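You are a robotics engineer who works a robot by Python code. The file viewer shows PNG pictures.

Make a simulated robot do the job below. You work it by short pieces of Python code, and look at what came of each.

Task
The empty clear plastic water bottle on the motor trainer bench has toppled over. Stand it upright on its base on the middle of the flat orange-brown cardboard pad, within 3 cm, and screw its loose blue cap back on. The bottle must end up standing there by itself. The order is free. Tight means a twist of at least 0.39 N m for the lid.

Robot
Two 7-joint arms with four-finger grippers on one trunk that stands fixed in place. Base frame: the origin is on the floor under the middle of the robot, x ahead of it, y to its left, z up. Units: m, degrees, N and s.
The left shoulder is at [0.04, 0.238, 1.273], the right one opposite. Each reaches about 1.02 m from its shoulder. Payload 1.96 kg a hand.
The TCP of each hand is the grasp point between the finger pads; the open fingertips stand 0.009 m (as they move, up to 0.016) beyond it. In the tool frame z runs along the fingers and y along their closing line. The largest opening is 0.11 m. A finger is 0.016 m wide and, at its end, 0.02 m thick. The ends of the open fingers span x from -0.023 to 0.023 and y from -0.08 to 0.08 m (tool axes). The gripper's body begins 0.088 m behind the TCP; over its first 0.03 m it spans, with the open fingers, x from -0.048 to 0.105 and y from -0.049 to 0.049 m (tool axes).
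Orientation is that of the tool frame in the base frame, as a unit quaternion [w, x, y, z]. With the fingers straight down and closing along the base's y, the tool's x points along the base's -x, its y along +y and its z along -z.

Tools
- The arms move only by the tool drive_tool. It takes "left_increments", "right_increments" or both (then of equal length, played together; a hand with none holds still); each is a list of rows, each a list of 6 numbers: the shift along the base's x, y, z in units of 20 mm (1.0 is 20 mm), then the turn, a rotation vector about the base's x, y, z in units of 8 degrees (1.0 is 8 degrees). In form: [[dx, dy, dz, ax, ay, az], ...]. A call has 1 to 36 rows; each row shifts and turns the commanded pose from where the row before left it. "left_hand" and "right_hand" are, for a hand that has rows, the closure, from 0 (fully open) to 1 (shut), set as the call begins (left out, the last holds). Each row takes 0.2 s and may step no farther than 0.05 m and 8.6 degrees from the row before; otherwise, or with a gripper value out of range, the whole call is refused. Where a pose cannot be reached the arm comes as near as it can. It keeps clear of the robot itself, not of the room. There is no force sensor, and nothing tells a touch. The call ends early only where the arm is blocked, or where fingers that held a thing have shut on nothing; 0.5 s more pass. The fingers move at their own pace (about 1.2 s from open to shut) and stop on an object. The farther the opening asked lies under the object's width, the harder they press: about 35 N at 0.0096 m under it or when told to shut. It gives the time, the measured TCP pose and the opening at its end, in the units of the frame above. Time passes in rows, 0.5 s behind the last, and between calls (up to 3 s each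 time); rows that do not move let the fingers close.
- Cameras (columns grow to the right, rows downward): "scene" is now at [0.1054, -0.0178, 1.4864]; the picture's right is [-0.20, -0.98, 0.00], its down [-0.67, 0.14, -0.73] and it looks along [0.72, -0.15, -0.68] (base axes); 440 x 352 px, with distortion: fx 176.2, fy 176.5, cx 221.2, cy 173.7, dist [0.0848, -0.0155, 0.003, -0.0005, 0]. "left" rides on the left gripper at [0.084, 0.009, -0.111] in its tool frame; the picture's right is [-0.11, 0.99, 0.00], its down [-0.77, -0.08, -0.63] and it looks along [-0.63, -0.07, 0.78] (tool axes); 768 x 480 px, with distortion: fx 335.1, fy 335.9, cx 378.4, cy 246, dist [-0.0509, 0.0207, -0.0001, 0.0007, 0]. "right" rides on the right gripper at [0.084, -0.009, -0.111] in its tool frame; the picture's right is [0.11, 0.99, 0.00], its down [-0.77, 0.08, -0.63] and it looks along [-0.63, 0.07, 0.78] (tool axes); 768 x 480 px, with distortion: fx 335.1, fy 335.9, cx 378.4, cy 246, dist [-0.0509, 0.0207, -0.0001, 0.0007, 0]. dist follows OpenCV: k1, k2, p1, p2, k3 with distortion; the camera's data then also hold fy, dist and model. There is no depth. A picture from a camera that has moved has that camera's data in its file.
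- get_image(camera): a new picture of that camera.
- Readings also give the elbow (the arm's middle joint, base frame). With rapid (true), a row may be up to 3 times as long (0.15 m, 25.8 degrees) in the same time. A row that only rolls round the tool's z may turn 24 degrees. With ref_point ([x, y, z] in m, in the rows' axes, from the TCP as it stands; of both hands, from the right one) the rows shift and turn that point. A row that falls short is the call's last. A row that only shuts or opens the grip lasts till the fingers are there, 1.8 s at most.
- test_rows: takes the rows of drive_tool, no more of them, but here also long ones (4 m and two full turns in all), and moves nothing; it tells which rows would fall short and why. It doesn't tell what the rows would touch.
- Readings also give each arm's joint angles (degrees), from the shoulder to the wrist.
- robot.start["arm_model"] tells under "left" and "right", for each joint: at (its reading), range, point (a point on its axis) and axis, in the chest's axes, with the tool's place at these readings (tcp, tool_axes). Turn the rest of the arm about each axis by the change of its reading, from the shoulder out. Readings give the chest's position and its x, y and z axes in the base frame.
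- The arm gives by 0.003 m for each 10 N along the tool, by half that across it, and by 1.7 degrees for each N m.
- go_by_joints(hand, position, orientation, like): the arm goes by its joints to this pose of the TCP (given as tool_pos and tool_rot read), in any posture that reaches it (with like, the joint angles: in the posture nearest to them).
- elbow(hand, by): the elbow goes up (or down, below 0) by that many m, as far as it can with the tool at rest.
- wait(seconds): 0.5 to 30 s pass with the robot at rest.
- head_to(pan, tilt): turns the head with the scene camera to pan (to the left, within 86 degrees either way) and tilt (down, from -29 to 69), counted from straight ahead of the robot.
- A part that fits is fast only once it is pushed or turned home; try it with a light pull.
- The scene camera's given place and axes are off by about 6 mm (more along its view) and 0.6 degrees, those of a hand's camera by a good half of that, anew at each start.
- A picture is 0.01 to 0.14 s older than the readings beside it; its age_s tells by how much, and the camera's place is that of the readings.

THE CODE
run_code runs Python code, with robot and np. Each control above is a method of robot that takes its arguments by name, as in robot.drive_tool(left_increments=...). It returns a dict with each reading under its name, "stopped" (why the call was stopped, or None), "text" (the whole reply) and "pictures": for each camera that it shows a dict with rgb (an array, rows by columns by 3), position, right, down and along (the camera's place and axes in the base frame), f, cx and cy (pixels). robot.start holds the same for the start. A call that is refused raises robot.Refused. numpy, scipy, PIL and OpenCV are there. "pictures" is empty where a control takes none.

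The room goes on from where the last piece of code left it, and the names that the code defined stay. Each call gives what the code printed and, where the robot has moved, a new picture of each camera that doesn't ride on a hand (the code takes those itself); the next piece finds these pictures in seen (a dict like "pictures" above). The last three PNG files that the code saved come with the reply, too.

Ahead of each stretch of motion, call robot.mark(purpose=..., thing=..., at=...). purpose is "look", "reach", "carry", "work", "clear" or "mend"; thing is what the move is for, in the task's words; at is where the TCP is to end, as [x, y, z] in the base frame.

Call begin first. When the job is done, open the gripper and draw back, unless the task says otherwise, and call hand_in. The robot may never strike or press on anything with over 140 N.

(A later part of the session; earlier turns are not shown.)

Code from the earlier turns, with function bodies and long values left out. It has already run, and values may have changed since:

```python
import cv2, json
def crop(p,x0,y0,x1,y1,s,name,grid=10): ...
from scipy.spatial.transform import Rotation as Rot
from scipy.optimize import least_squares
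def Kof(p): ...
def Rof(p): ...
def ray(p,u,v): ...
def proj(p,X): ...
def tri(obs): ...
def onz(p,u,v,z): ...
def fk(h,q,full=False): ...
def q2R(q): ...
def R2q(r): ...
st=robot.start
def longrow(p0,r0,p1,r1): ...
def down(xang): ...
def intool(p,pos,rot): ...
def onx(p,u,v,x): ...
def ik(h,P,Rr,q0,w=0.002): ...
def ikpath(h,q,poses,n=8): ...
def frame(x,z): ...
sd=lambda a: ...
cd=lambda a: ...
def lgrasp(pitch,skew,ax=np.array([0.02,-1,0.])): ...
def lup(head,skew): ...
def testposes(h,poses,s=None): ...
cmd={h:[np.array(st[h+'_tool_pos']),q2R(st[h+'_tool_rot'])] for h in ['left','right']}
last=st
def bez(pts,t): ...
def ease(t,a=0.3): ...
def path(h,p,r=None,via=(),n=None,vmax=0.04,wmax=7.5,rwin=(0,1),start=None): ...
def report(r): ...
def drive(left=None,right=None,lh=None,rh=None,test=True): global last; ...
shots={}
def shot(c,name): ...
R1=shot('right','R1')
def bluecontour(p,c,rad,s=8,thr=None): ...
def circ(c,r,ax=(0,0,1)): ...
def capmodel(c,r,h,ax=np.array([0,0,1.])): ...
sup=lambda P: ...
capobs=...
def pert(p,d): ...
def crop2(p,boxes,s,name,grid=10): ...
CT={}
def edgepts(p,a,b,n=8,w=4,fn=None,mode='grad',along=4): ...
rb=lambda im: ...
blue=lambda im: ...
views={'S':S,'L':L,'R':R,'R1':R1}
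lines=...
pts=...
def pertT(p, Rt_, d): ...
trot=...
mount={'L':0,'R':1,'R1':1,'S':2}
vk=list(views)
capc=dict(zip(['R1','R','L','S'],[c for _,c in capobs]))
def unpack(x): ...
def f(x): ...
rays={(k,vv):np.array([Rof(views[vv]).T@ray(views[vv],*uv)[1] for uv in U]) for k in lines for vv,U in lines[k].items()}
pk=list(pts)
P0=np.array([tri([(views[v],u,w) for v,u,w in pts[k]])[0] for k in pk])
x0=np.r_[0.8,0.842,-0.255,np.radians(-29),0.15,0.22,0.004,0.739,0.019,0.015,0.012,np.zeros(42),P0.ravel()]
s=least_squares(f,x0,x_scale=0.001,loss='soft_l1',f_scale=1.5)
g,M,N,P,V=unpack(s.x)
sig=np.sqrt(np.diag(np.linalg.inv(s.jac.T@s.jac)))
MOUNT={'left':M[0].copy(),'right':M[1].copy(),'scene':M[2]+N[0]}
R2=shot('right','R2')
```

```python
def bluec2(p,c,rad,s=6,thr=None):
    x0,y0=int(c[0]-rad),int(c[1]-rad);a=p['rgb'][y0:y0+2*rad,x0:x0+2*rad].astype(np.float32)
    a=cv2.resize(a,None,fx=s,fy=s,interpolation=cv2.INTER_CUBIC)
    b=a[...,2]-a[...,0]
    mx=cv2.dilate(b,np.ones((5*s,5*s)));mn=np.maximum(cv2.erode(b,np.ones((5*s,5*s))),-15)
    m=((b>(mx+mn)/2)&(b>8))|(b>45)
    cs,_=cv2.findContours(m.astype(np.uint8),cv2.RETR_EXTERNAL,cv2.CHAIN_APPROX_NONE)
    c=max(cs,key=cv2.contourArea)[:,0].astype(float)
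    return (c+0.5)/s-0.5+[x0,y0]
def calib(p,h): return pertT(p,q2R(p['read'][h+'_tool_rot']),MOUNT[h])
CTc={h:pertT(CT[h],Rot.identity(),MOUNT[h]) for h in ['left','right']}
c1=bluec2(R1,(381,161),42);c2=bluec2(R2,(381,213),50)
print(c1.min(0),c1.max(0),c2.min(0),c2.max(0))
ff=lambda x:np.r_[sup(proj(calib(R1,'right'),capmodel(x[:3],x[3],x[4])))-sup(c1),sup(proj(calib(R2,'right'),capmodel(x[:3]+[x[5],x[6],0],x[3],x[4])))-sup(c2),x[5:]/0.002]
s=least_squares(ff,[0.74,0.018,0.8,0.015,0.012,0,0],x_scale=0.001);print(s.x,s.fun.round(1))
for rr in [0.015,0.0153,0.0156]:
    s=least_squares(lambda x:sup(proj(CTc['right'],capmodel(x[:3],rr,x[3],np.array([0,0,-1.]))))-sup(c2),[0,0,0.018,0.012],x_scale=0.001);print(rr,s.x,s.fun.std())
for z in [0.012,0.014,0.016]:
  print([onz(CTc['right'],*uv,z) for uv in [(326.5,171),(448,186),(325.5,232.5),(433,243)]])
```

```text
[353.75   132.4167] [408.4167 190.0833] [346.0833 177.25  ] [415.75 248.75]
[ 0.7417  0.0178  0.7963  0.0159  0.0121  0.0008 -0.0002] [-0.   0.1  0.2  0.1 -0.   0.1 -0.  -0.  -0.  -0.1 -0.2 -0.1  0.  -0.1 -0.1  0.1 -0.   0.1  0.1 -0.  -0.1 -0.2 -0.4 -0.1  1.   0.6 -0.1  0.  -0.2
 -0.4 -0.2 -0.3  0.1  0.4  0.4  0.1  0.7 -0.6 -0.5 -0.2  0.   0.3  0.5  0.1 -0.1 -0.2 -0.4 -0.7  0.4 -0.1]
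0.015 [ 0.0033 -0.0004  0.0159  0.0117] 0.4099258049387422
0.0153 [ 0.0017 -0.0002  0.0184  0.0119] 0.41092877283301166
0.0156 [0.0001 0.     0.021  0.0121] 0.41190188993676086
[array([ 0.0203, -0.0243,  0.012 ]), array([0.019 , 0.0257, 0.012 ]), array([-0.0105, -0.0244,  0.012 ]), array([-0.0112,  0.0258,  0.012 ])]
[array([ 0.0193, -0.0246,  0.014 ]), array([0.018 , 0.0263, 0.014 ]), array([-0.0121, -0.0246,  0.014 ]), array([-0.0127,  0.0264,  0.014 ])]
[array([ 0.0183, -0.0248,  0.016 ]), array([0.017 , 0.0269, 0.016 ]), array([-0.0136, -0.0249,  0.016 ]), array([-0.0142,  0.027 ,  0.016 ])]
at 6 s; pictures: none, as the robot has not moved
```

```python
crop(R2,385,350,475,435,11,'a.png')
views['R2']=R2;trot['R2']=q2R(R2['read']['right_tool_rot']);mount['R2']=1;vk=list(views)
lines['padnear']['R2']=edgepts(R2,(2,297),(140,330),fn=blue,w=5)
lines['padfar']['R2']=edgepts(R2,(2,407),(105,426),fn=blue,w=5)
bl={'R1':np.vstack([edgepts(R1,(0,37),(380,85),mode='min'),edgepts(R1,(380,85),(765,142),mode='min')]),'R2':np.vstack([edgepts(R2,(0,78),(380,120),mode='min'),edgepts(R2,(380,120),(765,170),mode='min')])}
for z in [0.795,0.8,0.805]:
    print(z)
    for nm,D in [('bench',bl),('near',lines['padnear']),('far',lines['padfar'])]:
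        print(nm,[np.polyfit(*(lambda A:(A[:,1]-(-0.2 if nm!='bench' else 0),A[:,0]))(np.array([onz(calib(views[v],'right'),*u,z) for u in D[v]])),1) for v in ['R1','R2']])
```

```text
0.795
bench [array([0.224 , 0.6971]), array([0.2242, 0.698 ])]
near [array([0.5639, 0.7929]), array([0.5638, 0.7944])]
far [array([0.5625, 0.9865]), array([0.5625, 0.9969])]
0.8
bench [array([0.224 , 0.6959]), array([0.2242, 0.6963])]
near [array([0.5639, 0.786 ]), array([0.5638, 0.7846])]
far [array([0.5625, 0.9746]), array([0.5625, 0.9797])]
0.805
bench [array([0.224 , 0.6947]), array([0.2242, 0.6946])]
near [array([0.5639, 0.7792]), array([0.5638, 0.7749])]
far [array([0.5625, 0.9627]), array([0.5625, 0.9624])]
at 6 s; pictures: a.png
```

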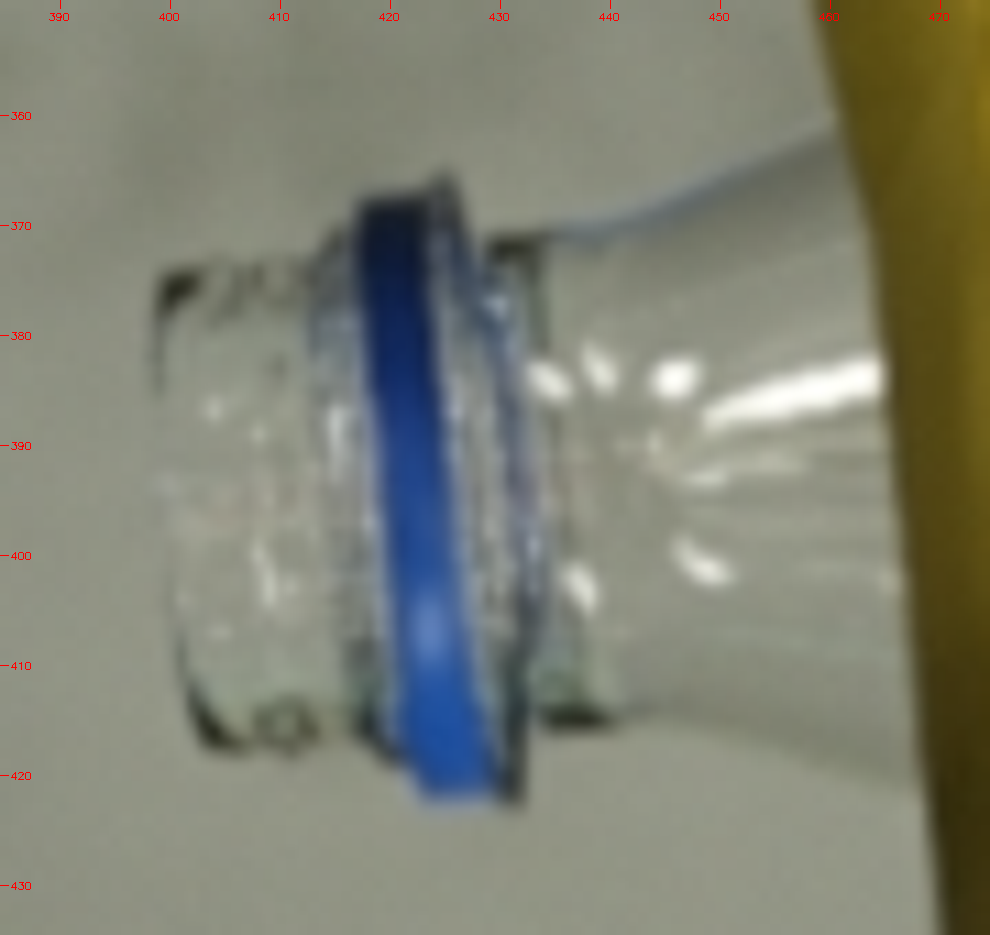

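```python
robot.mark(purpose='reach',thing='blue cap',at=[0.7395,0.018,0.8165])
rows=[[-0.0006/0.02,0,-0.0015/0.02,0,0,0]]+[[0]*6]*4
r=drive(right=rows,rh=1.0)
R3=shot('right','R3');R3['read']=dict(last)
crop(R3,270,150,510,310,5,'a.png')
```

```text
left pos [0.3967 0.205  1.3088] err mm [-0.2  0.   0.1] rot err [0. 0. 0.] open 0.1101 q [116.5, 44.9, -76.9, 122.5, -104.8, 132.7, -139.2]
right pos [0.7414 0.0179 0.8203] err mm [2.6 0.  4. ] rot err [ 0.08 -0.35 -0.06] open 0.0215 q [72.0, -6.4, -89.1, 29.2, -128.4, 90.1, -157.5]
t 7.5 stopped None
at 8 s; pictures: scene, R3.png, a.png
```

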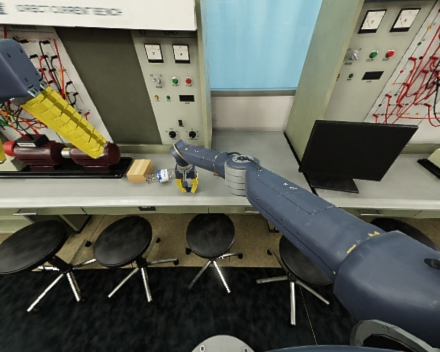

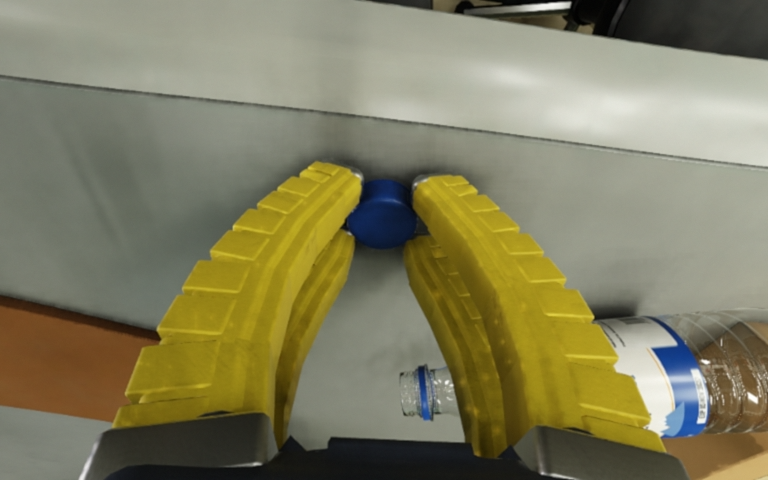

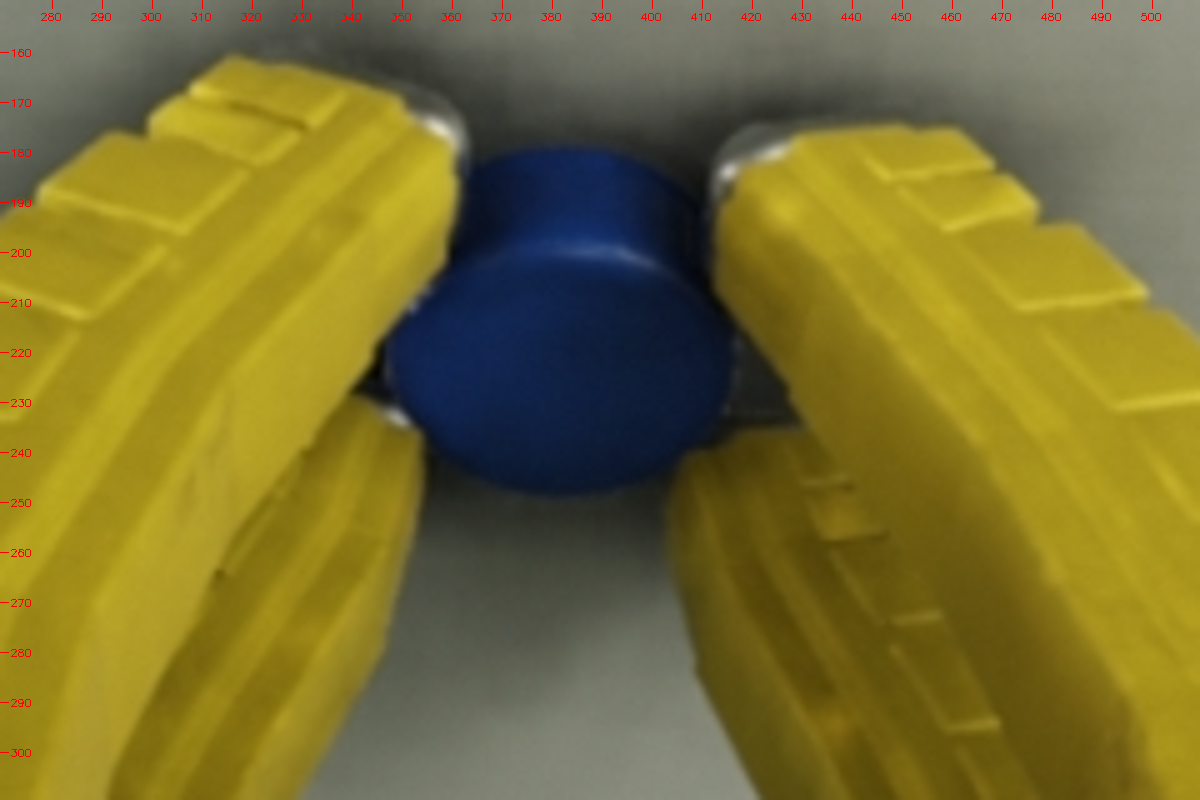

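```python
def avgshot(c,name,n=6):
    ps=[robot.get_image(camera=c)['pictures'][c] for _ in range(n)]
    p=dict(ps[-1]);p['rgb']=np.mean([q['rgb'].astype(float) for q in ps],0).round().astype(np.uint8);p['read']=dict(last);shots[name]=p;return p
R3=avgshot('right','R3')
def gam(p,g=0.55):
    q=dict(p);q['rgb']=(255*(p['rgb']/255.)**g).astype(np.uint8);return q
crop(gam(R2),330,165,435,265,9,'a.png');crop(gam(R3),330,165,435,265,9,'b.png')
for p in [R2,R3]:
    print(np.array([p['rgb'][v,379:385].astype(float).mean(0).round() for v in range(174,254)]).T.astype(int))
print(edgepts(R3,(0,78),(380,120),mode='min')-bl['R2'][:8]);print(edgepts(R3,(2,407),(105,426),fn=blue,w=5)-lines['padfar']['R2'])
```

```text
[[ 94  92  84  50  21  17  18  19  21  21  21  22  22  22  21  20  20  20  23  29  41  48  49  37  25  20  18  18  17  18  18  20  20  19  20  18
   18  18  18  18  19  19  18  18  18  17  18  19  19  18  19  19  18  18  18  18  17  17  17  16  16  16  16  16  16  16  15  16  16  16  16  15
   16  18  25  32  36  40  41  43]
 [ 96  94  87  57  34  34  37  38  40  41  42  44  44  45  44  45  47  51  56  64  76  83  84  72  60  54  50  48  48  48  49  50  50  50  50  49
   49  48  49  48  49  48  47  47  46  46  47  47  47  46  47  47  46  45  44  44  44  43  42  42  41  41  40  40  38  38  37  37  38  37  38  37
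   36  36  39  41  41  42  44  46]
 [ 86  86  87  71  62  72  78  81  84  86  87  90  92  94  96 100 106 114 121 130 142 148 150 139 126 119 113 110 108 108 109 112 112 112 112 110
  110 109 110 109 108 108 106 104 103 102 103 105 106 104 104 103 100  99  98  97  96  96  94  93  91  89  88  86  84  83  81  81  82  82  82  80
   78  74  68  56  42  36  35  36]]
[[ 72  66  63  58  52  38  25  21  20  20  21  21  21  21  21  21  21  21  21  21  21  21  22  26  33  38  42  32  22  20  19  18  19  18  18  19
   19  18  18  19  18  18  18  18  18  18  18  18  18  18  18  18  18  18  18  18  18  18  18  18  18  18  18  18  18  17  17  17  16  16  15  15
   16  17  22  35  45  49  50  52]
 [ 74  69  65  61  57  49  42  41  41  42  42  42  42  42  42  42  42  43  44  45  47  49  51  56  63  67  70  58  47  43  40  39  38  38  39  40
   40  40  39  39  39  38  38  37  37  36  37  38  37  38  38  37  38  38  38  37  37  36  36  36  36  35  35  35  34  34  33  33  32  31  29  28
   28  28  31  41  50  52  53  55]
 [ 66  62  60  60  66  74  81  90  91  90  90  90  89  89  89  90  91  93  96 100 104 108 113 119 125 126 126 112  98  90  84  80  79  80  82  84
   84  83  83  82  81  79  78  77  76  76  75  76  76  76  77  77  77  77  77  76  76  75  74  73  73  71  71  70  68  66  64  63  61  59  56  55
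   54  50  46  48  47  45  44  45]]
[[ 0.2637 -2.3855]
 [ 0.2746 -2.4849]
 [ 0.2527 -2.2861]
 [ 0.2307 -2.0873]
 [ 0.2417 -2.1867]
 [ 0.2746 -2.4849]
 [ 0.3076 -2.7831]
 [ 0.2637 -2.3855]]
[[ 0.5079 -2.7535]
 [ 0.4535 -2.4585]
 [ 0.4898 -2.6552]
 [ 0.4172 -2.2618]
 [ 0.4717 -2.5569]
 [ 0.3991 -2.1635]
 [ 0.3991 -2.1635]
 [ 0.3628 -1.9668]]
at 8 s; pictures: a.png, b.png
```

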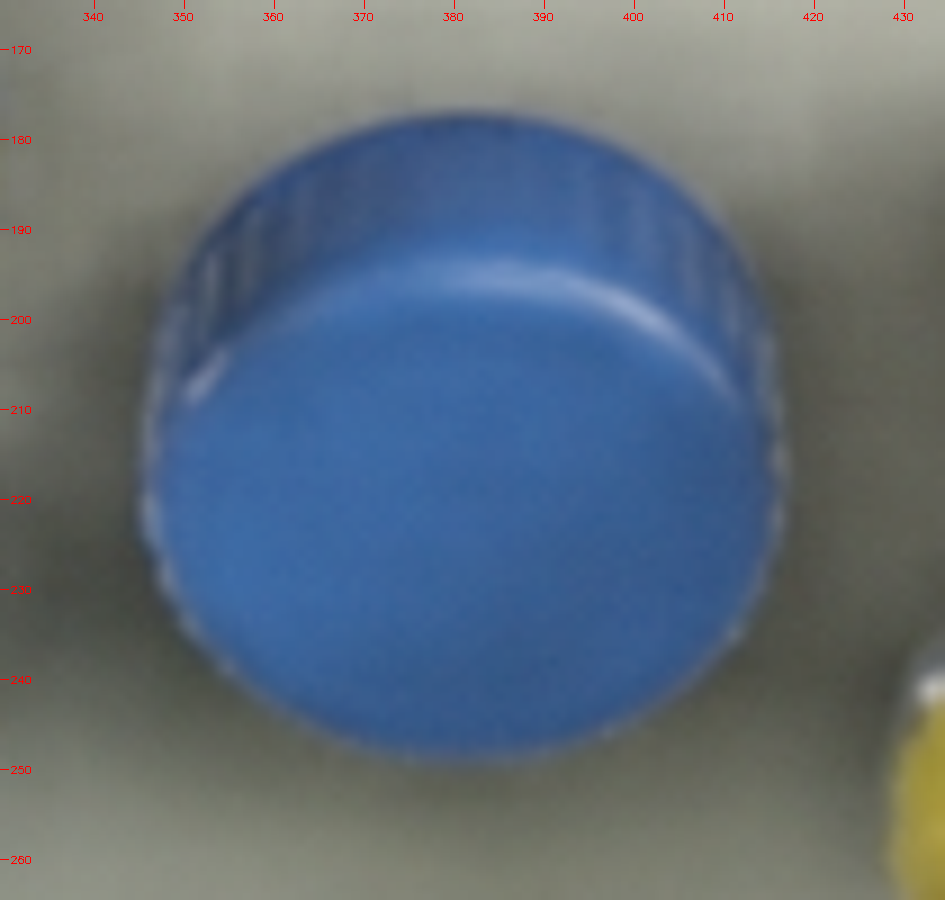

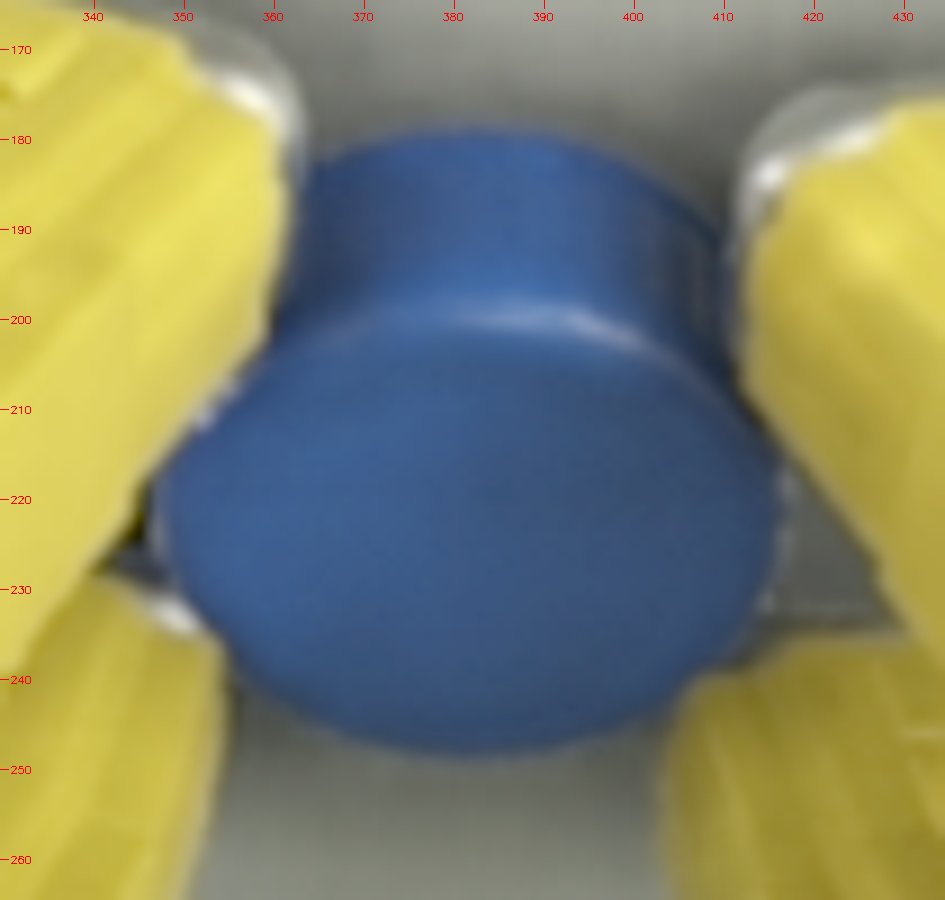

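```python
robot.mark(purpose='mend',thing='blue cap',at=[0.7395,0.018,0.817])
r=drive(right=[[0]*6],rh=0.71)
R4=avgshot('right','R4')
crop(gam(R4),270,150,510,310,5,'a.png');crop(gam(R4),330,165,435,265,9,'b.png')
print((edgepts(R4,(0,78),(380,120),mode='min',w=6)-bl['R2'][:8]).mean(0));print((edgepts(R4,(2,407),(105,426),fn=blue,w=6)-lines['padfar']['R2']).mean(0))
```

```text
left pos [0.3968 0.205  1.3088] err mm [-0.1  0.   0.1] rot err [0. 0. 0.] open 0.1101 q [116.5, 44.9, -76.9, 122.5, -104.8, 132.7, -139.2]
right pos [0.7405 0.0168 0.8182] err mm [ 1.7 -1.1  1.9] rot err [ 0.11 -0.01 -0.05] open 0.0331 q [71.8, -6.8, -89.0, 28.2, -128.1, 90.2, -158.3]
t 8.3 stopped None
[-0.2705  2.4476]
[-0.585   3.1715]
at 8 s; pictures: scene, a.png, b.png
```

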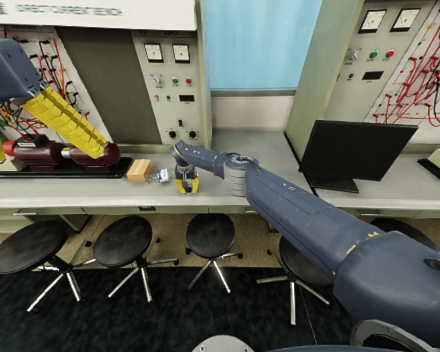

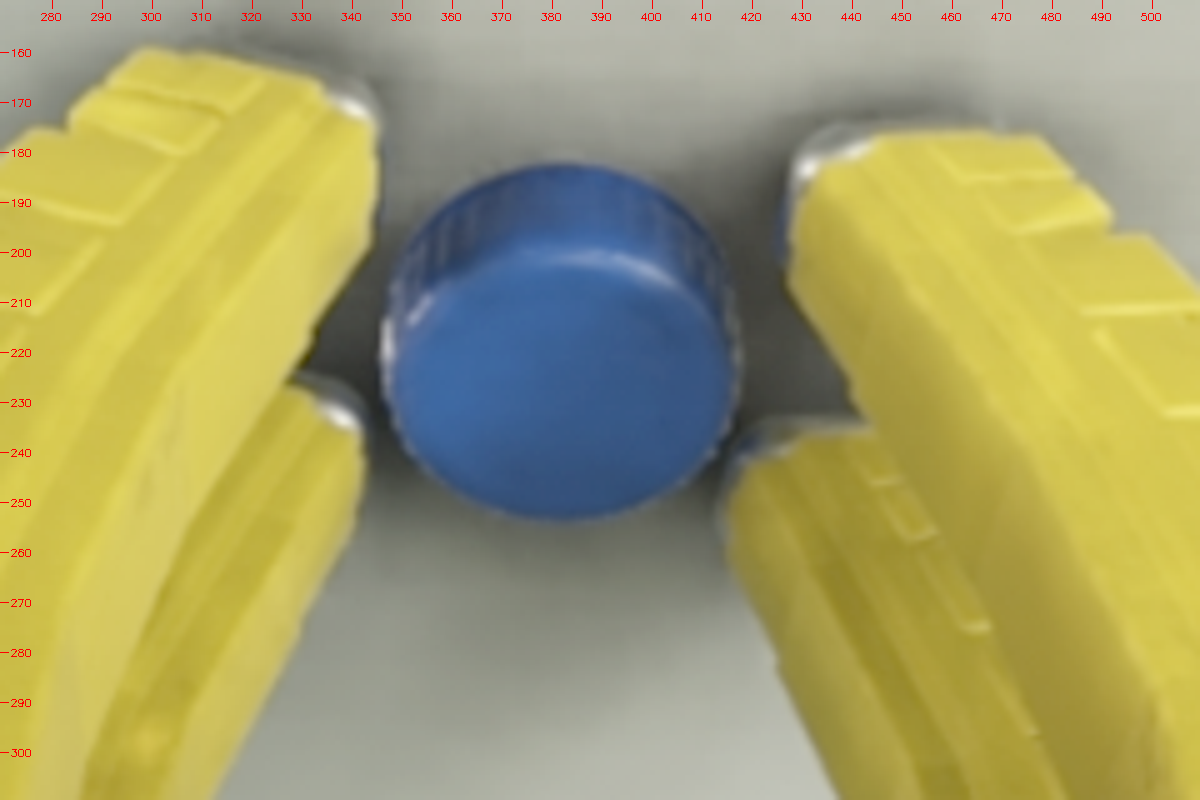

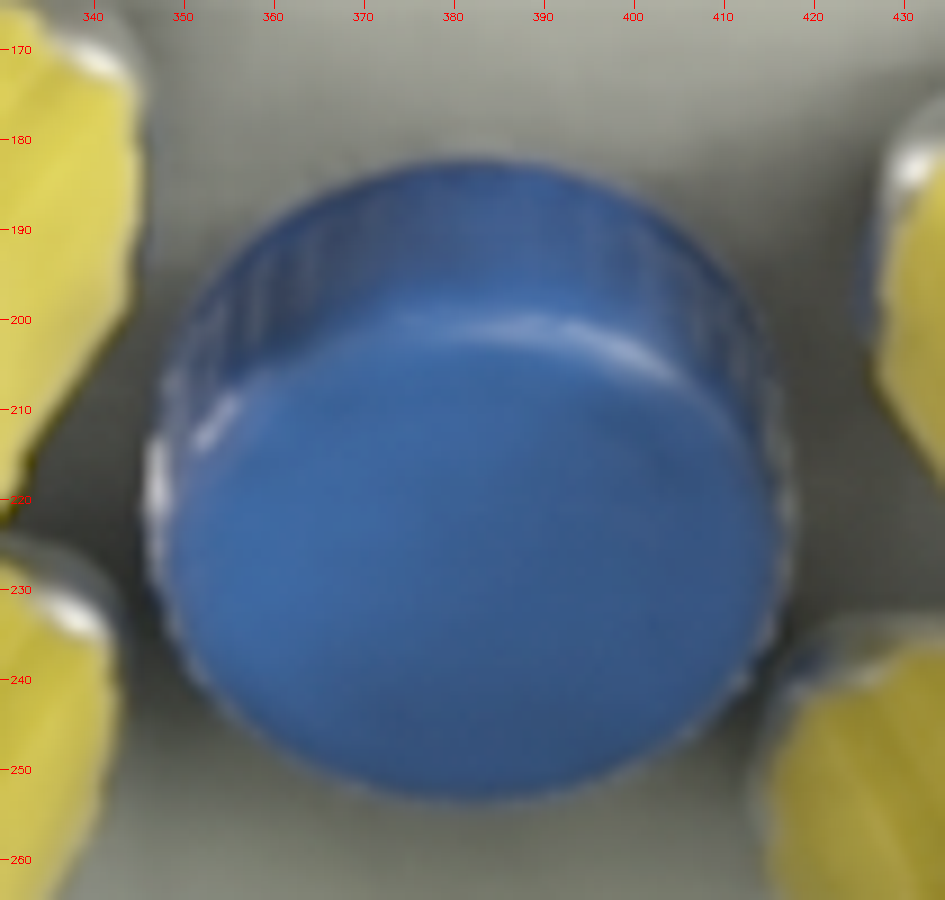

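```python
c4=bluec2(R4,(381,217),50)
for rr in [0.015,0.0153,0.0156]:
    s=least_squares(lambda x:sup(proj(CTc['right'],capmodel(x[:3],rr,x[3],np.array([0,0,-1.]))))-sup(c4),[0,0,0.018,0.012],x_scale=0.001);print(rr,s.x,s.fun.std())
robot.mark(purpose='mend',thing='blue cap',at=[0.7395,0.018,0.815])
r=drive(right=[[0,0,-0.075,0,0,0]]*2)
R5=avgshot('right','R5')
crop(gam(R5),270,150,510,310,5,'a.png')
print((edgepts(R5,(0,82),(380,124),mode='min',w=6)-bl['R2'][:8]).mean(0)@[-.11,.99]);print((edgepts(R5,(2,412),(105,431),fn=blue,w=6)-lines['padfar']['R2']).mean(0)@[-.18,.98])
c5=bluec2(R5,(381,220),50)
for rr in [0.015,0.0153,0.0156]:
    s=least_squares(lambda x:sup(proj(CTc['right'],capmodel(x[:3],rr,x[3],np.array([0,0,-1.]))))-sup(c5),[0,0,0.018,0.012],x_scale=0.001);print(rr,s.x,s.fun.std())
```

```text
0.015 [0.0006 0.0002 0.0163 0.0124] 0.5215090276609001
0.0153 [-0.001   0.0005  0.0189  0.0126] 0.5225227305368608
0.0156 [-0.0027  0.0007  0.0214  0.0129] 0.5235047942854891
left pos [0.3969 0.205  1.3087] err mm [0. 0. 0.] rot err [0. 0. 0.] open 0.1101 q [116.5, 44.9, -76.9, 122.5, -104.8, 132.7, -139.2]
right pos [0.7394 0.0186 0.8157] err mm [0.6 0.7 2.4] rot err [ 0.13  0.1  -0.05] open 0.0331 q [71.6, -6.8, -89.0, 28.3, -128.1, 90.0, -158.1]
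t 9.0 stopped None
7.4587738489106785
7.067155218277946
0.015 [-0.0006  0.0001  0.0143  0.0125] 0.6063177888961314
0.0153 [-0.0023  0.0003  0.0168  0.0127] 0.6073567097436403
0.0156 [-0.0039  0.0005  0.0194  0.013 ] 0.6083626711936535
at 9 s; pictures: scene, a.png
```

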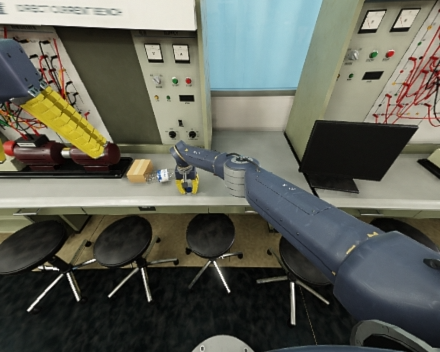

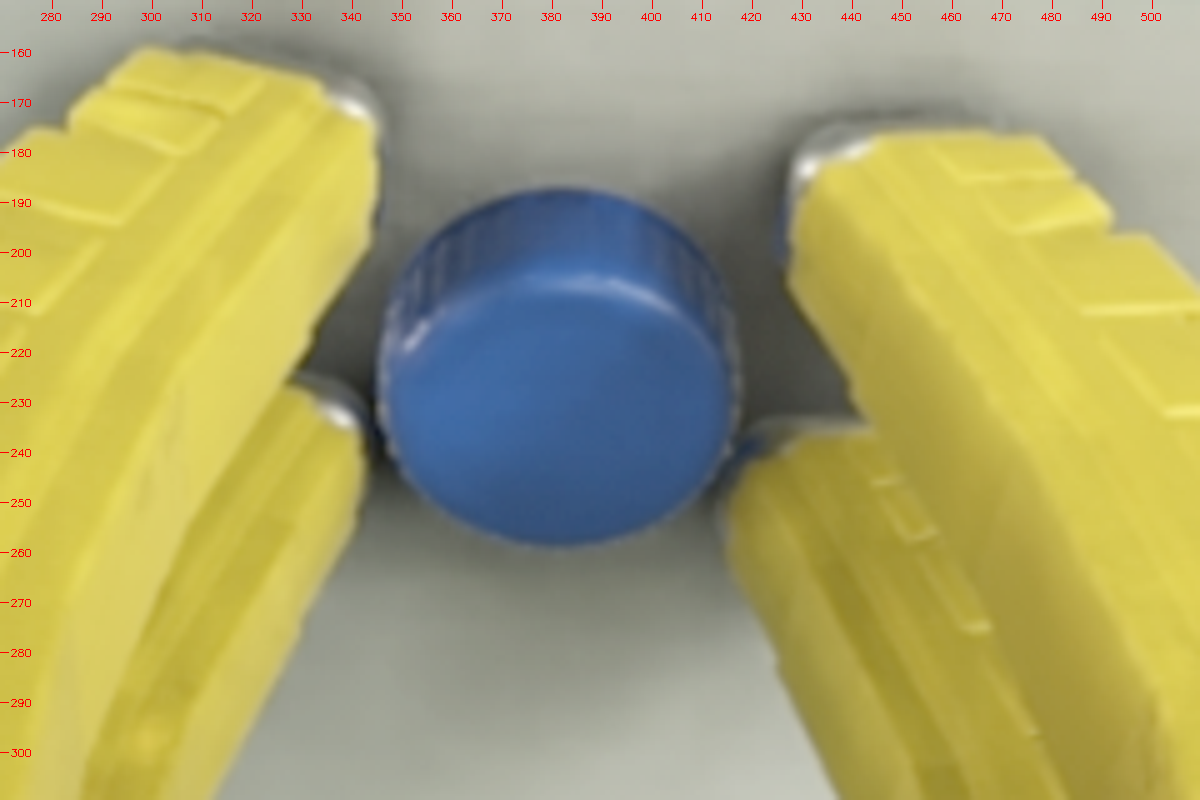

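```python
robot.mark(purpose='mend',thing='blue cap',at=[0.742,0.018,0.816])
r=drive(right=[[0.0022/0.02,-0.0003/0.02,0.001/0.02,0,0,0]])
R6=avgshot('right','R6')
c6=bluec2(R6,(381,218),50)
s=least_squares(lambda x:sup(proj(CTc['right'],capmodel(x[:3],0.0153,x[3],np.array([0,0,-1.]))))-sup(c6),[0,0,0.018,0.012],x_scale=0.001);print(s.x,s.fun.std())
crop(gam(R6),270,150,510,310,5,'a.png')
if abs(s.x[0]-0.0005)<0.0012:
    r=drive(right=[[0]*6],rh=1.0)
    R7=avgshot('right','R7')
    crop(gam(R7),270,150,510,310,5,'b.png');crop(gam(R7),330,165,435,265,9,'c.png')
```

```text
left pos [0.3968 0.205  1.3087] err mm [-0.1  0.   0. ] rot err [0. 0. 0.] open 0.1101 q [116.5, 44.9, -76.9, 122.5, -104.8, 132.7, -139.2]
right pos [0.7406 0.0165 0.8161] err mm [-0.4 -1.1  1.8] rot err [ 0.13  0.1  -0.05] open 0.0331 q [71.7, -7.2, -88.9, 27.1, -127.9, 89.9, -158.8]
t 9.6 stopped None
[-0.0001  0.0006  0.0173  0.0125] 0.5263008540747836
left pos [0.3967 0.2049 1.3088] err mm [-0.2 -0.1  0.1] rot err [ 0.01 -0.11  0.  ] open 0.1101 q [116.5, 44.9, -76.9, 122.5, -104.8, 132.7, -139.2]
right pos [0.7415 0.018  0.8202] err mm [0.5 0.4 5.9] rot err [ 0.1  -0.13 -0.06] open 0.0217 q [71.9, -7.3, -89.0, 27.1, -127.9, 90.0, -158.7]
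t 10.6 stopped None
at 11 s; pictures: scene, a.png, b.png, c.png
```

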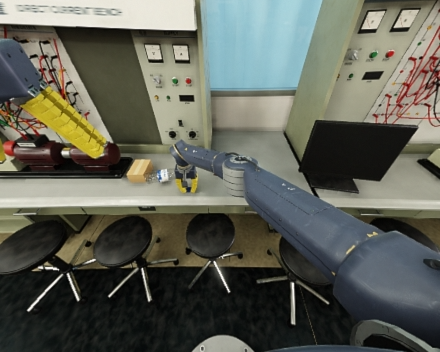

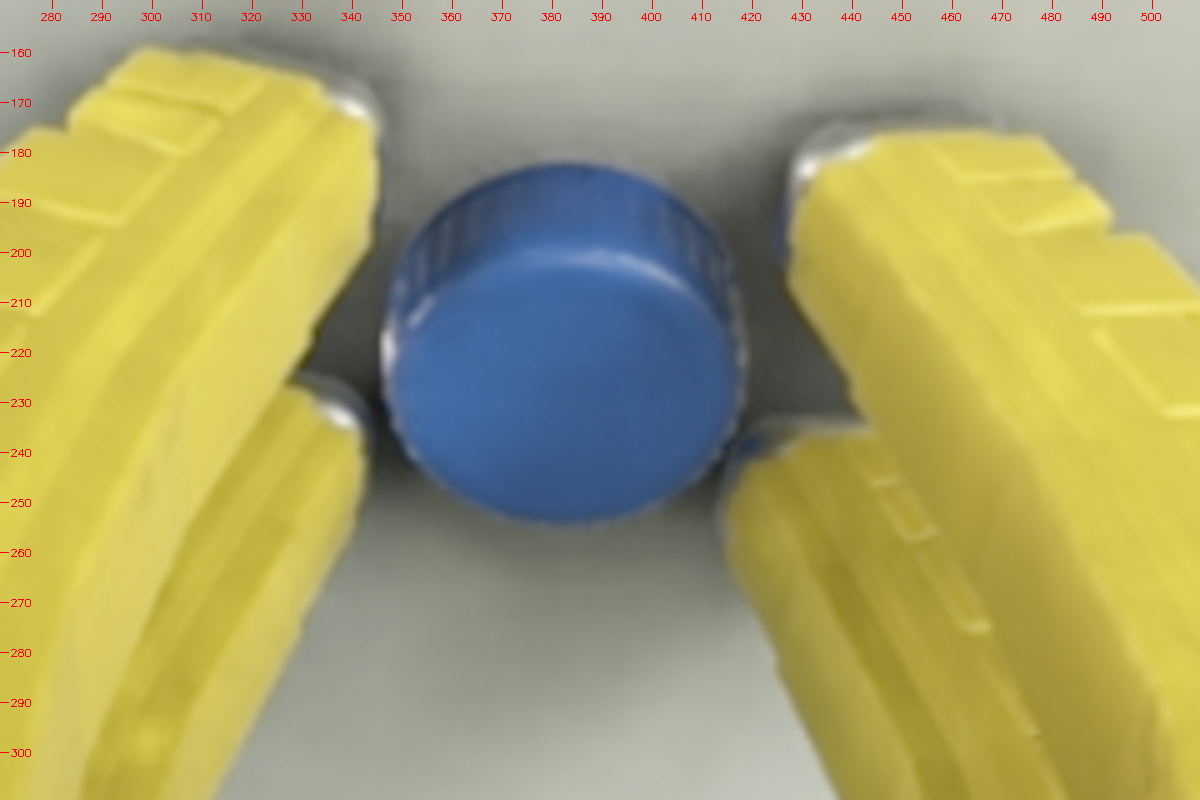

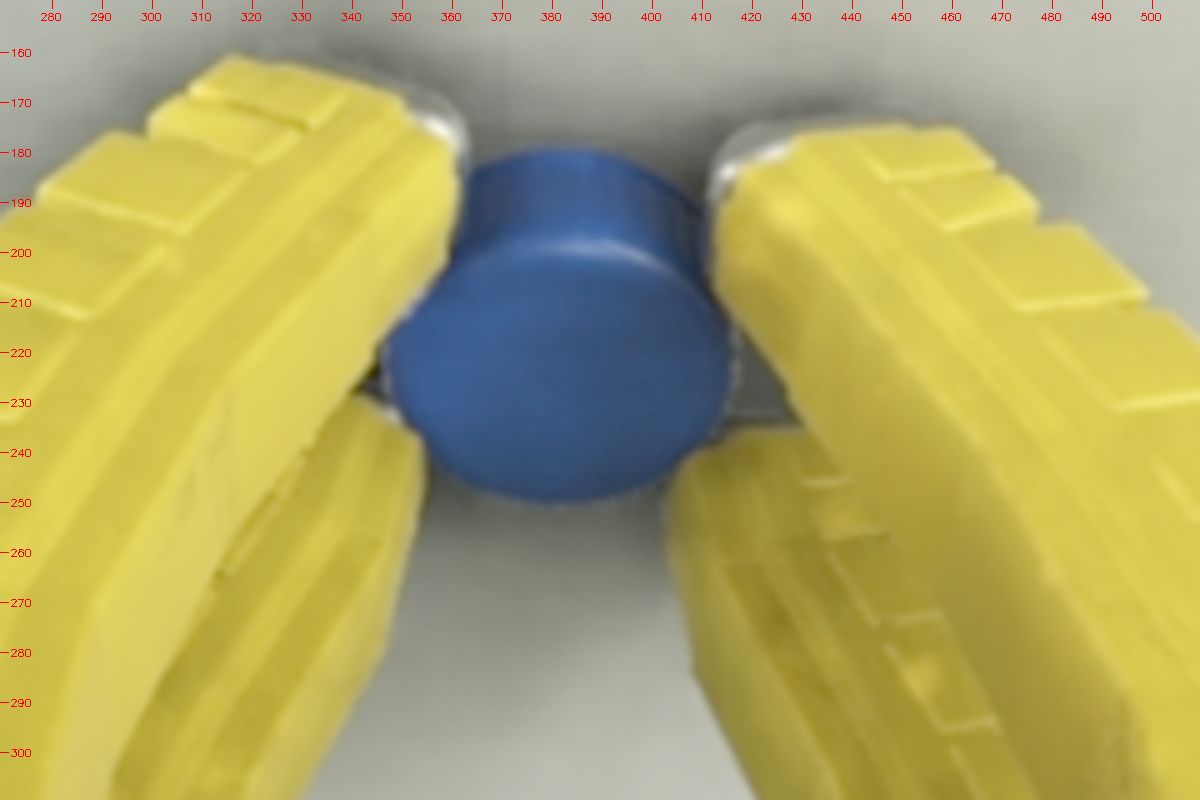

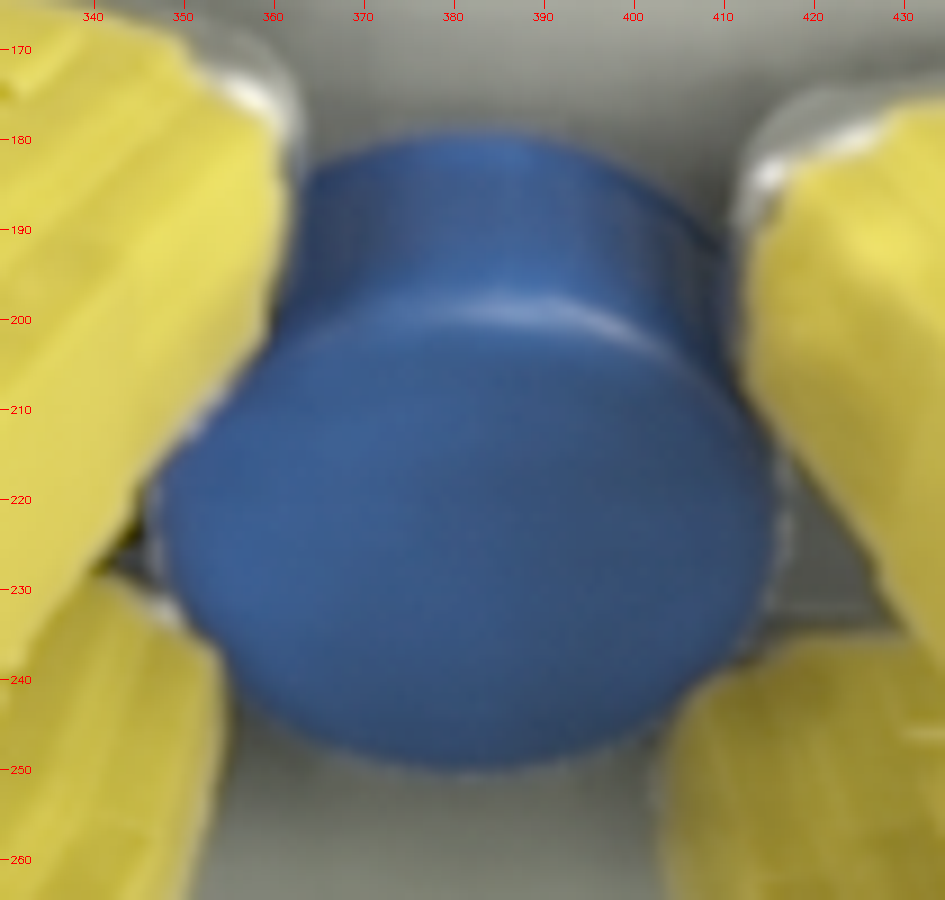

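```python
robot.mark(purpose='carry',thing='blue cap',at=[0.70,-0.12,1.12])
r=drive(right=path('right',cmd['right'][0]+[-0.002,-0.002,0.035],vmax=0.012))
R8=avgshot('right','R8')
crop(gam(R8),270,150,510,310,5,'b.png');crop(gam(R8),330,165,435,265,9,'c.png')
```

```text
left pos [0.3969 0.2049 1.3087] err mm [ 0.  -0.1  0. ] rot err [0. 0. 0.] open 0.1101 q [116.5, 45.0, -76.9, 122.5, -104.8, 132.7, -139.2]
right pos [0.7392 0.0149 0.8505] err mm [ 0.2 -0.7  1.2] rot err [ 0.13  0.1  -0.05] open 0.0651 q [73.7, -3.7, -87.5, 35.6, -130.7, 94.4, -156.1]
t 12.0 stopped None
at 12 s; pictures: scene, b.png, c.png
```

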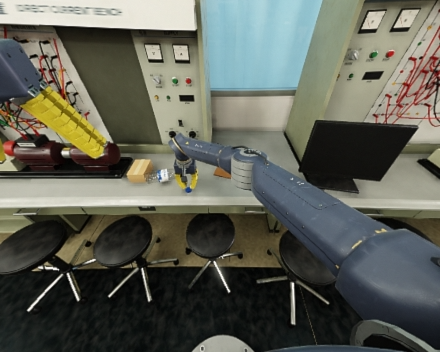

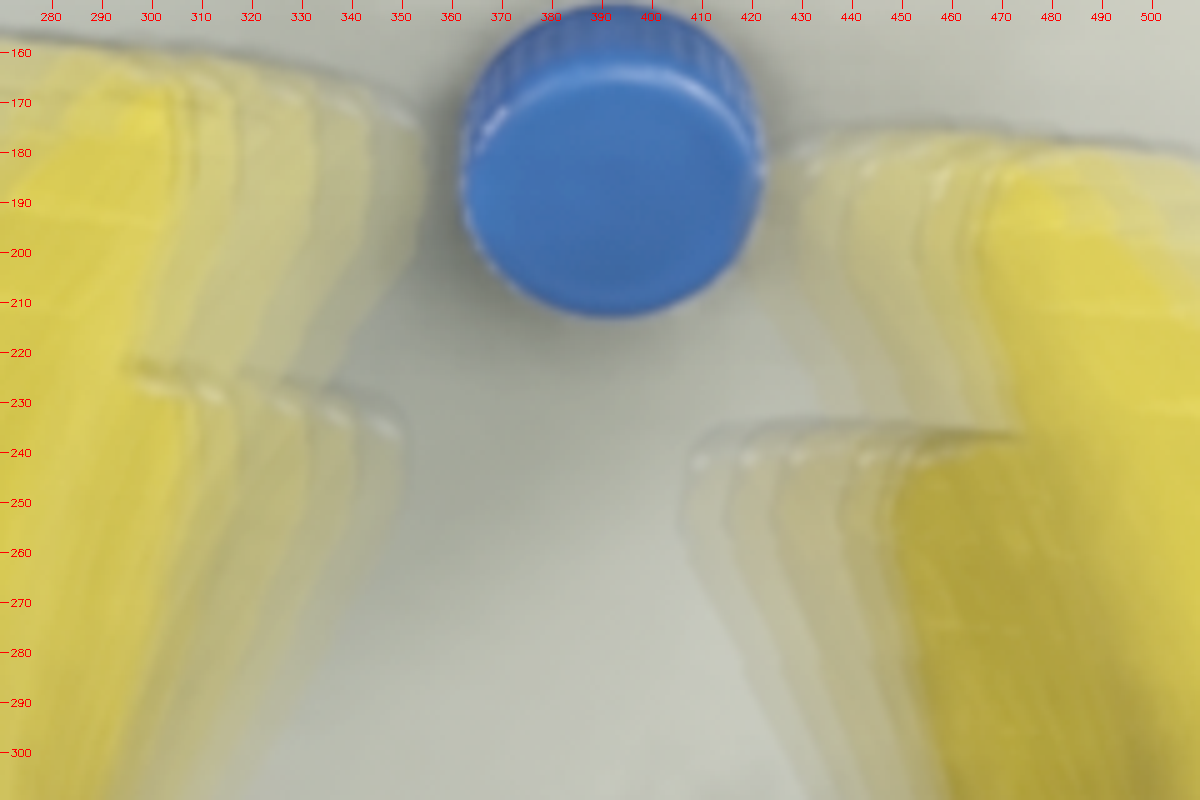

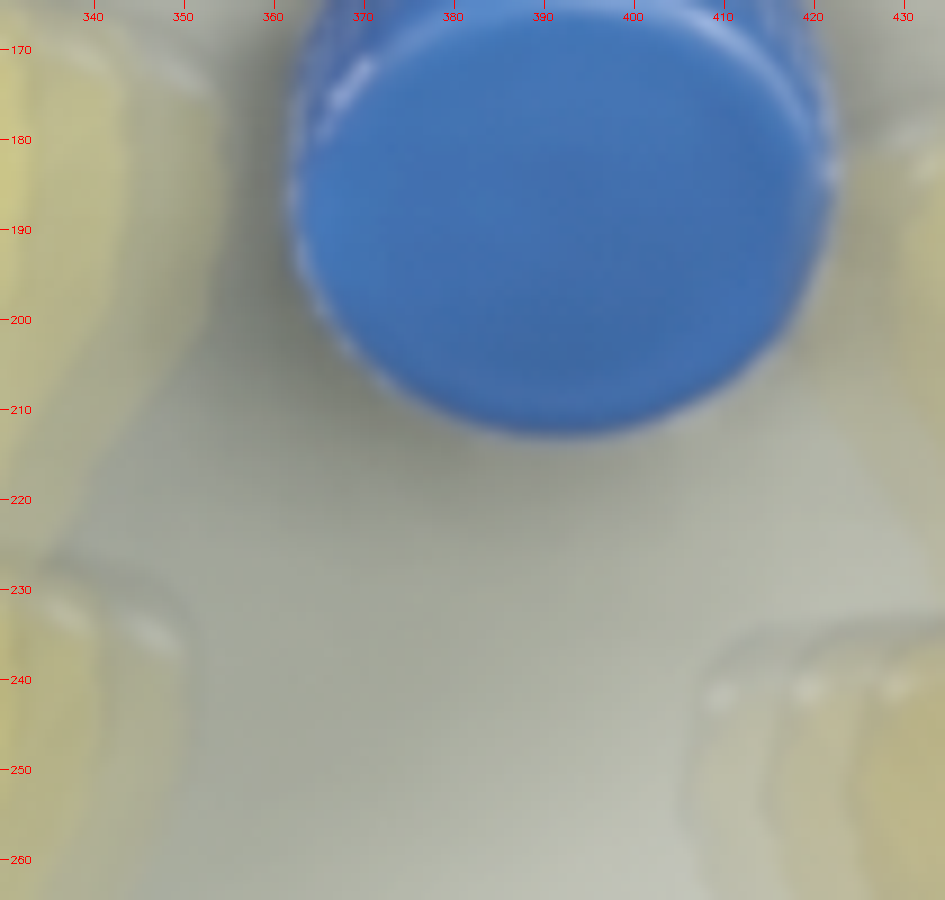

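```python
print(r['text'])
R9=shot('right','R9');R9['read']=dict(last)
c9=bluec2(R9,(392,181),48)
s=least_squares(lambda x:sup(proj(calib(R9,'right'),capmodel([x[0],x[1],0.7995],x[2],x[3])))-sup(c9),[0.74,0.018,0.015,0.012],x_scale=0.001);print(s.x,s.fun.std())
s=least_squares(lambda x:sup(proj(calib(R6,'right'),capmodel([x[0],x[1],0.7995],x[2],x[3])))-sup(c6),[0.74,0.018,0.015,0.012],x_scale=0.001);print(s.x,s.fun.std())
crop(gam(R9),270,130,510,310,5,'b.png')
```

```text
t: 12.0
left_tool_pos: [0.3969, 0.2049, 1.3087]
left_tool_rot: [0.0, -0.046, 0.999, -0.001]
left_opening: 0.1101
left_joint angles: [116.5, 45.0, -76.9, 122.5, -104.8, 132.7, -139.2]
left_elbow: [0.338, 0.5298, 1.4297]
right_tool_pos: [0.7392, 0.0149, 0.8505]
right_tool_rot: [-0.001, 0.105, 0.995, 0.001]
right_opening: 0.0651
right_joint angles: [73.7, -3.7, -87.5, 35.6, -130.7, 94.4, -156.1]
right_elbow: [0.4616, -0.1781, 1.1508]
right joints allow a turn about the tool's z of: [330.0, -20.0]
chest position: [-0.0004, -0.0006, 1.2742]
chest axes: [[1.0, 0.0, 0.0], [0.0, 1.0, 0.0001], [0.0, -0.0001, 1.0]]
head pan, tilt: [-11.8, 42.9]
[0.7392 0.0217 0.0132 0.0167] 3.0651486761956486
[0.7409 0.0172 0.0153 0.0124] 0.5279295957742394
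at 13 s; pictures: R9.png, b.png
```

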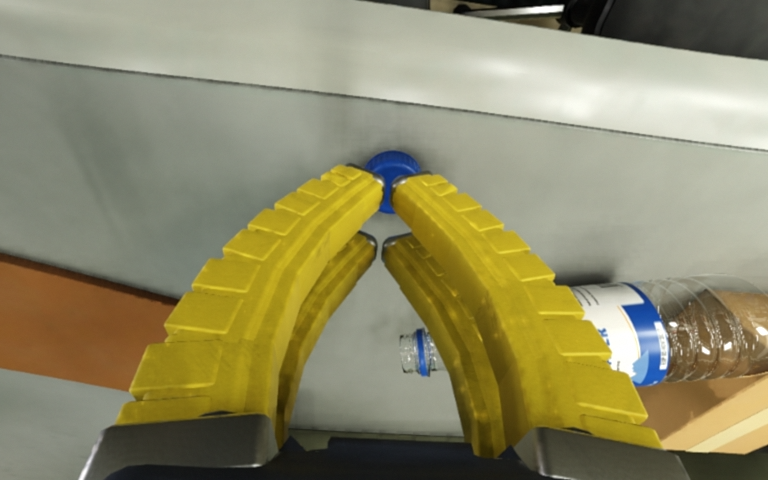

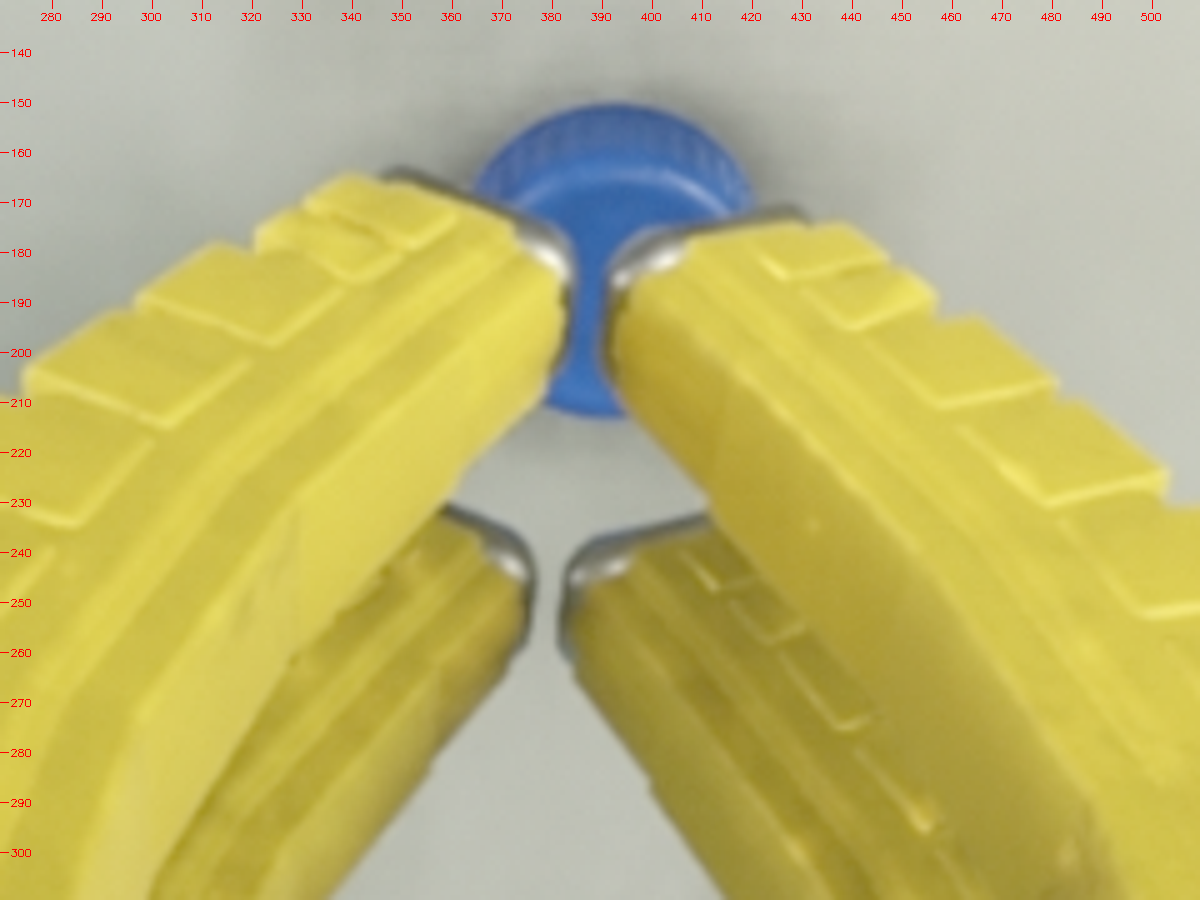

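```python
def track(p0,p1,c,rad):
    g0=cv2.cvtColor(p0['rgb'],cv2.COLOR_RGB2GRAY).astype(np.float32);g1=cv2.cvtColor(p1['rgb'],cv2.COLOR_RGB2GRAY).astype(np.float32)
    T=g0[c[1]-rad[1]:c[1]+rad[1]+1,c[0]-rad[0]:c[0]+rad[0]+1]
    m=14;x0=max(c[0]-rad[0]-m,0);y0=max(c[1]-rad[1]-m,0)
    res=cv2.matchTemplate(g1[y0:c[1]+rad[1]+m+1,x0:c[0]+rad[0]+m+1],T,cv2.TM_CCOEFF_NORMED);_,_,_,l=cv2.minMaxLoc(res)
    W=np.array([[1,0,x0+l[0]],[0,1,y0+l[1]]],np.float32)
    _,W=cv2.findTransformECC(T,g1,W,cv2.MOTION_TRANSLATION,(3,50,1e-5),None,1)
    return W[:,2]+rad
ref=calib(R2,'right')
feat=[((423,394),(14,32),0.8335),((701,405),(12,22),0.842),((470,16),(12,8),0.73),((540,14),(10,8),0.73)]
F3=[onz(ref,*c,z) for c,_,z in feat]
LD={'bench':(lambda p:np.vstack([edgepts(p,(0,80),(380,122),mode='min',w=9),edgepts(p,(380,122),(765,172),mode='min',w=9)]),0.804),'near':(lambda p:edgepts(p,(2,300),(125,329),fn=blue,w=9),0.7995),'far':(lambda p:edgepts(p,(2,410),(100,428),fn=blue,w=9),0.806)}
L3={}
for k,(fn,z) in LD.items():
    A=np.array([onz(ref,*u,z) for u in fn(R2)]);L3[k]=(A.mean(0),np.linalg.svd(A-A.mean(0))[2][0])
for nm in ['R2','R3','R4','R5','R6','R7']:
    p=shots[nm];U=[track(R2,p,c,rad) for c,rad,_ in feat[:2]];LU={k:np.array([Rof(ref).T@ray(ref,*u)[1] for u in fn(p)]) for k,(fn,z) in LD.items()}
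    def ff(d):
        q=pertT(ref,Rot.identity(),d);res=[(proj(q,np.array(F3[:2]))-U).ravel()*2]
        for k,(a,dd) in L3.items():
            n=np.cross(a-q['position'],dd);n/=np.linalg.norm(n);res.append(LU[k]@Rof(q).T@n*335)
        return np.concatenate(res)
    s=least_squares(ff,np.zeros(6),x_scale=0.001,loss='soft_l1',f_scale=0.3)
    tcp=s.x[:3]+np.cross(s.x[3:],np.array(R2['read']['right_tool_pos'])-ref['position'])
    print(nm,'tcp shift',(tcp*1000).round(2),'rot',np.degrees(s.x[3:]).round(2),s.fun.std().round(2),'read',((np.array(p['read']['right_tool_pos'])-R2['read']['right_tool_pos'])*1000).round(1),'fk',((fk('right',p['read']['right_joint angles'])[0]-fk('right',R2['read']['right_joint angles'])[0])*1000).round(1))
c8=bluec2(R8,(392,181),42)
s=least_squares(lambda x:sup(proj(calib(R8,'right'),capmodel([x[0],x[1],0.7995],x[2],x[3])))-sup(c8),[0.74,0.018,0.015,0.012],x_scale=0.001);print(s.x,s.fun.std())
```

```text
R2 tcp shift [-0.01  0.    0.  ] rot [-0.  0. -0.] 0.07 read [0. 0. 0.] fk [0. 0. 0.]
R3 tcp shift [ 0.54 -0.46  0.65] rot [-0.07 -0.23 -0.02] 0.09 read [0.5 1.  1.5] fk [ 0.9 -0.1  1.1]
R4 tcp shift [-0.43 -0.15 -1.62] rot [-0.04  0.27 -0.01] 0.13 read [-0.4 -0.1 -0.6] fk [-0.6  0.3 -1.5]
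R5 tcp shift [-1.31  0.19 -4.16] rot [-0.06  0.32 -0.01] 0.3 read [-1.5  1.7 -3.1] fk [-1.8  1.1 -3.9]
R6 tcp shift [ 0.49 -0.49 -3.28] rot [-0.08  0.33 -0.04] 0.22 read [-0.3 -0.4 -2.7] fk [ 0.5 -0.1 -3. ]
R7 tcp shift [ 1.15  0.39 -0.81] rot [-0.03  0.12 -0.07] 0.1 read [0.6 1.1 1.4] fk [ 1.3  0.9 -0.7]
[0.7422 0.0219 0.0157 0.0117] 0.2605295843148787
at 13 s; pictures: none, as the robot has not moved
```

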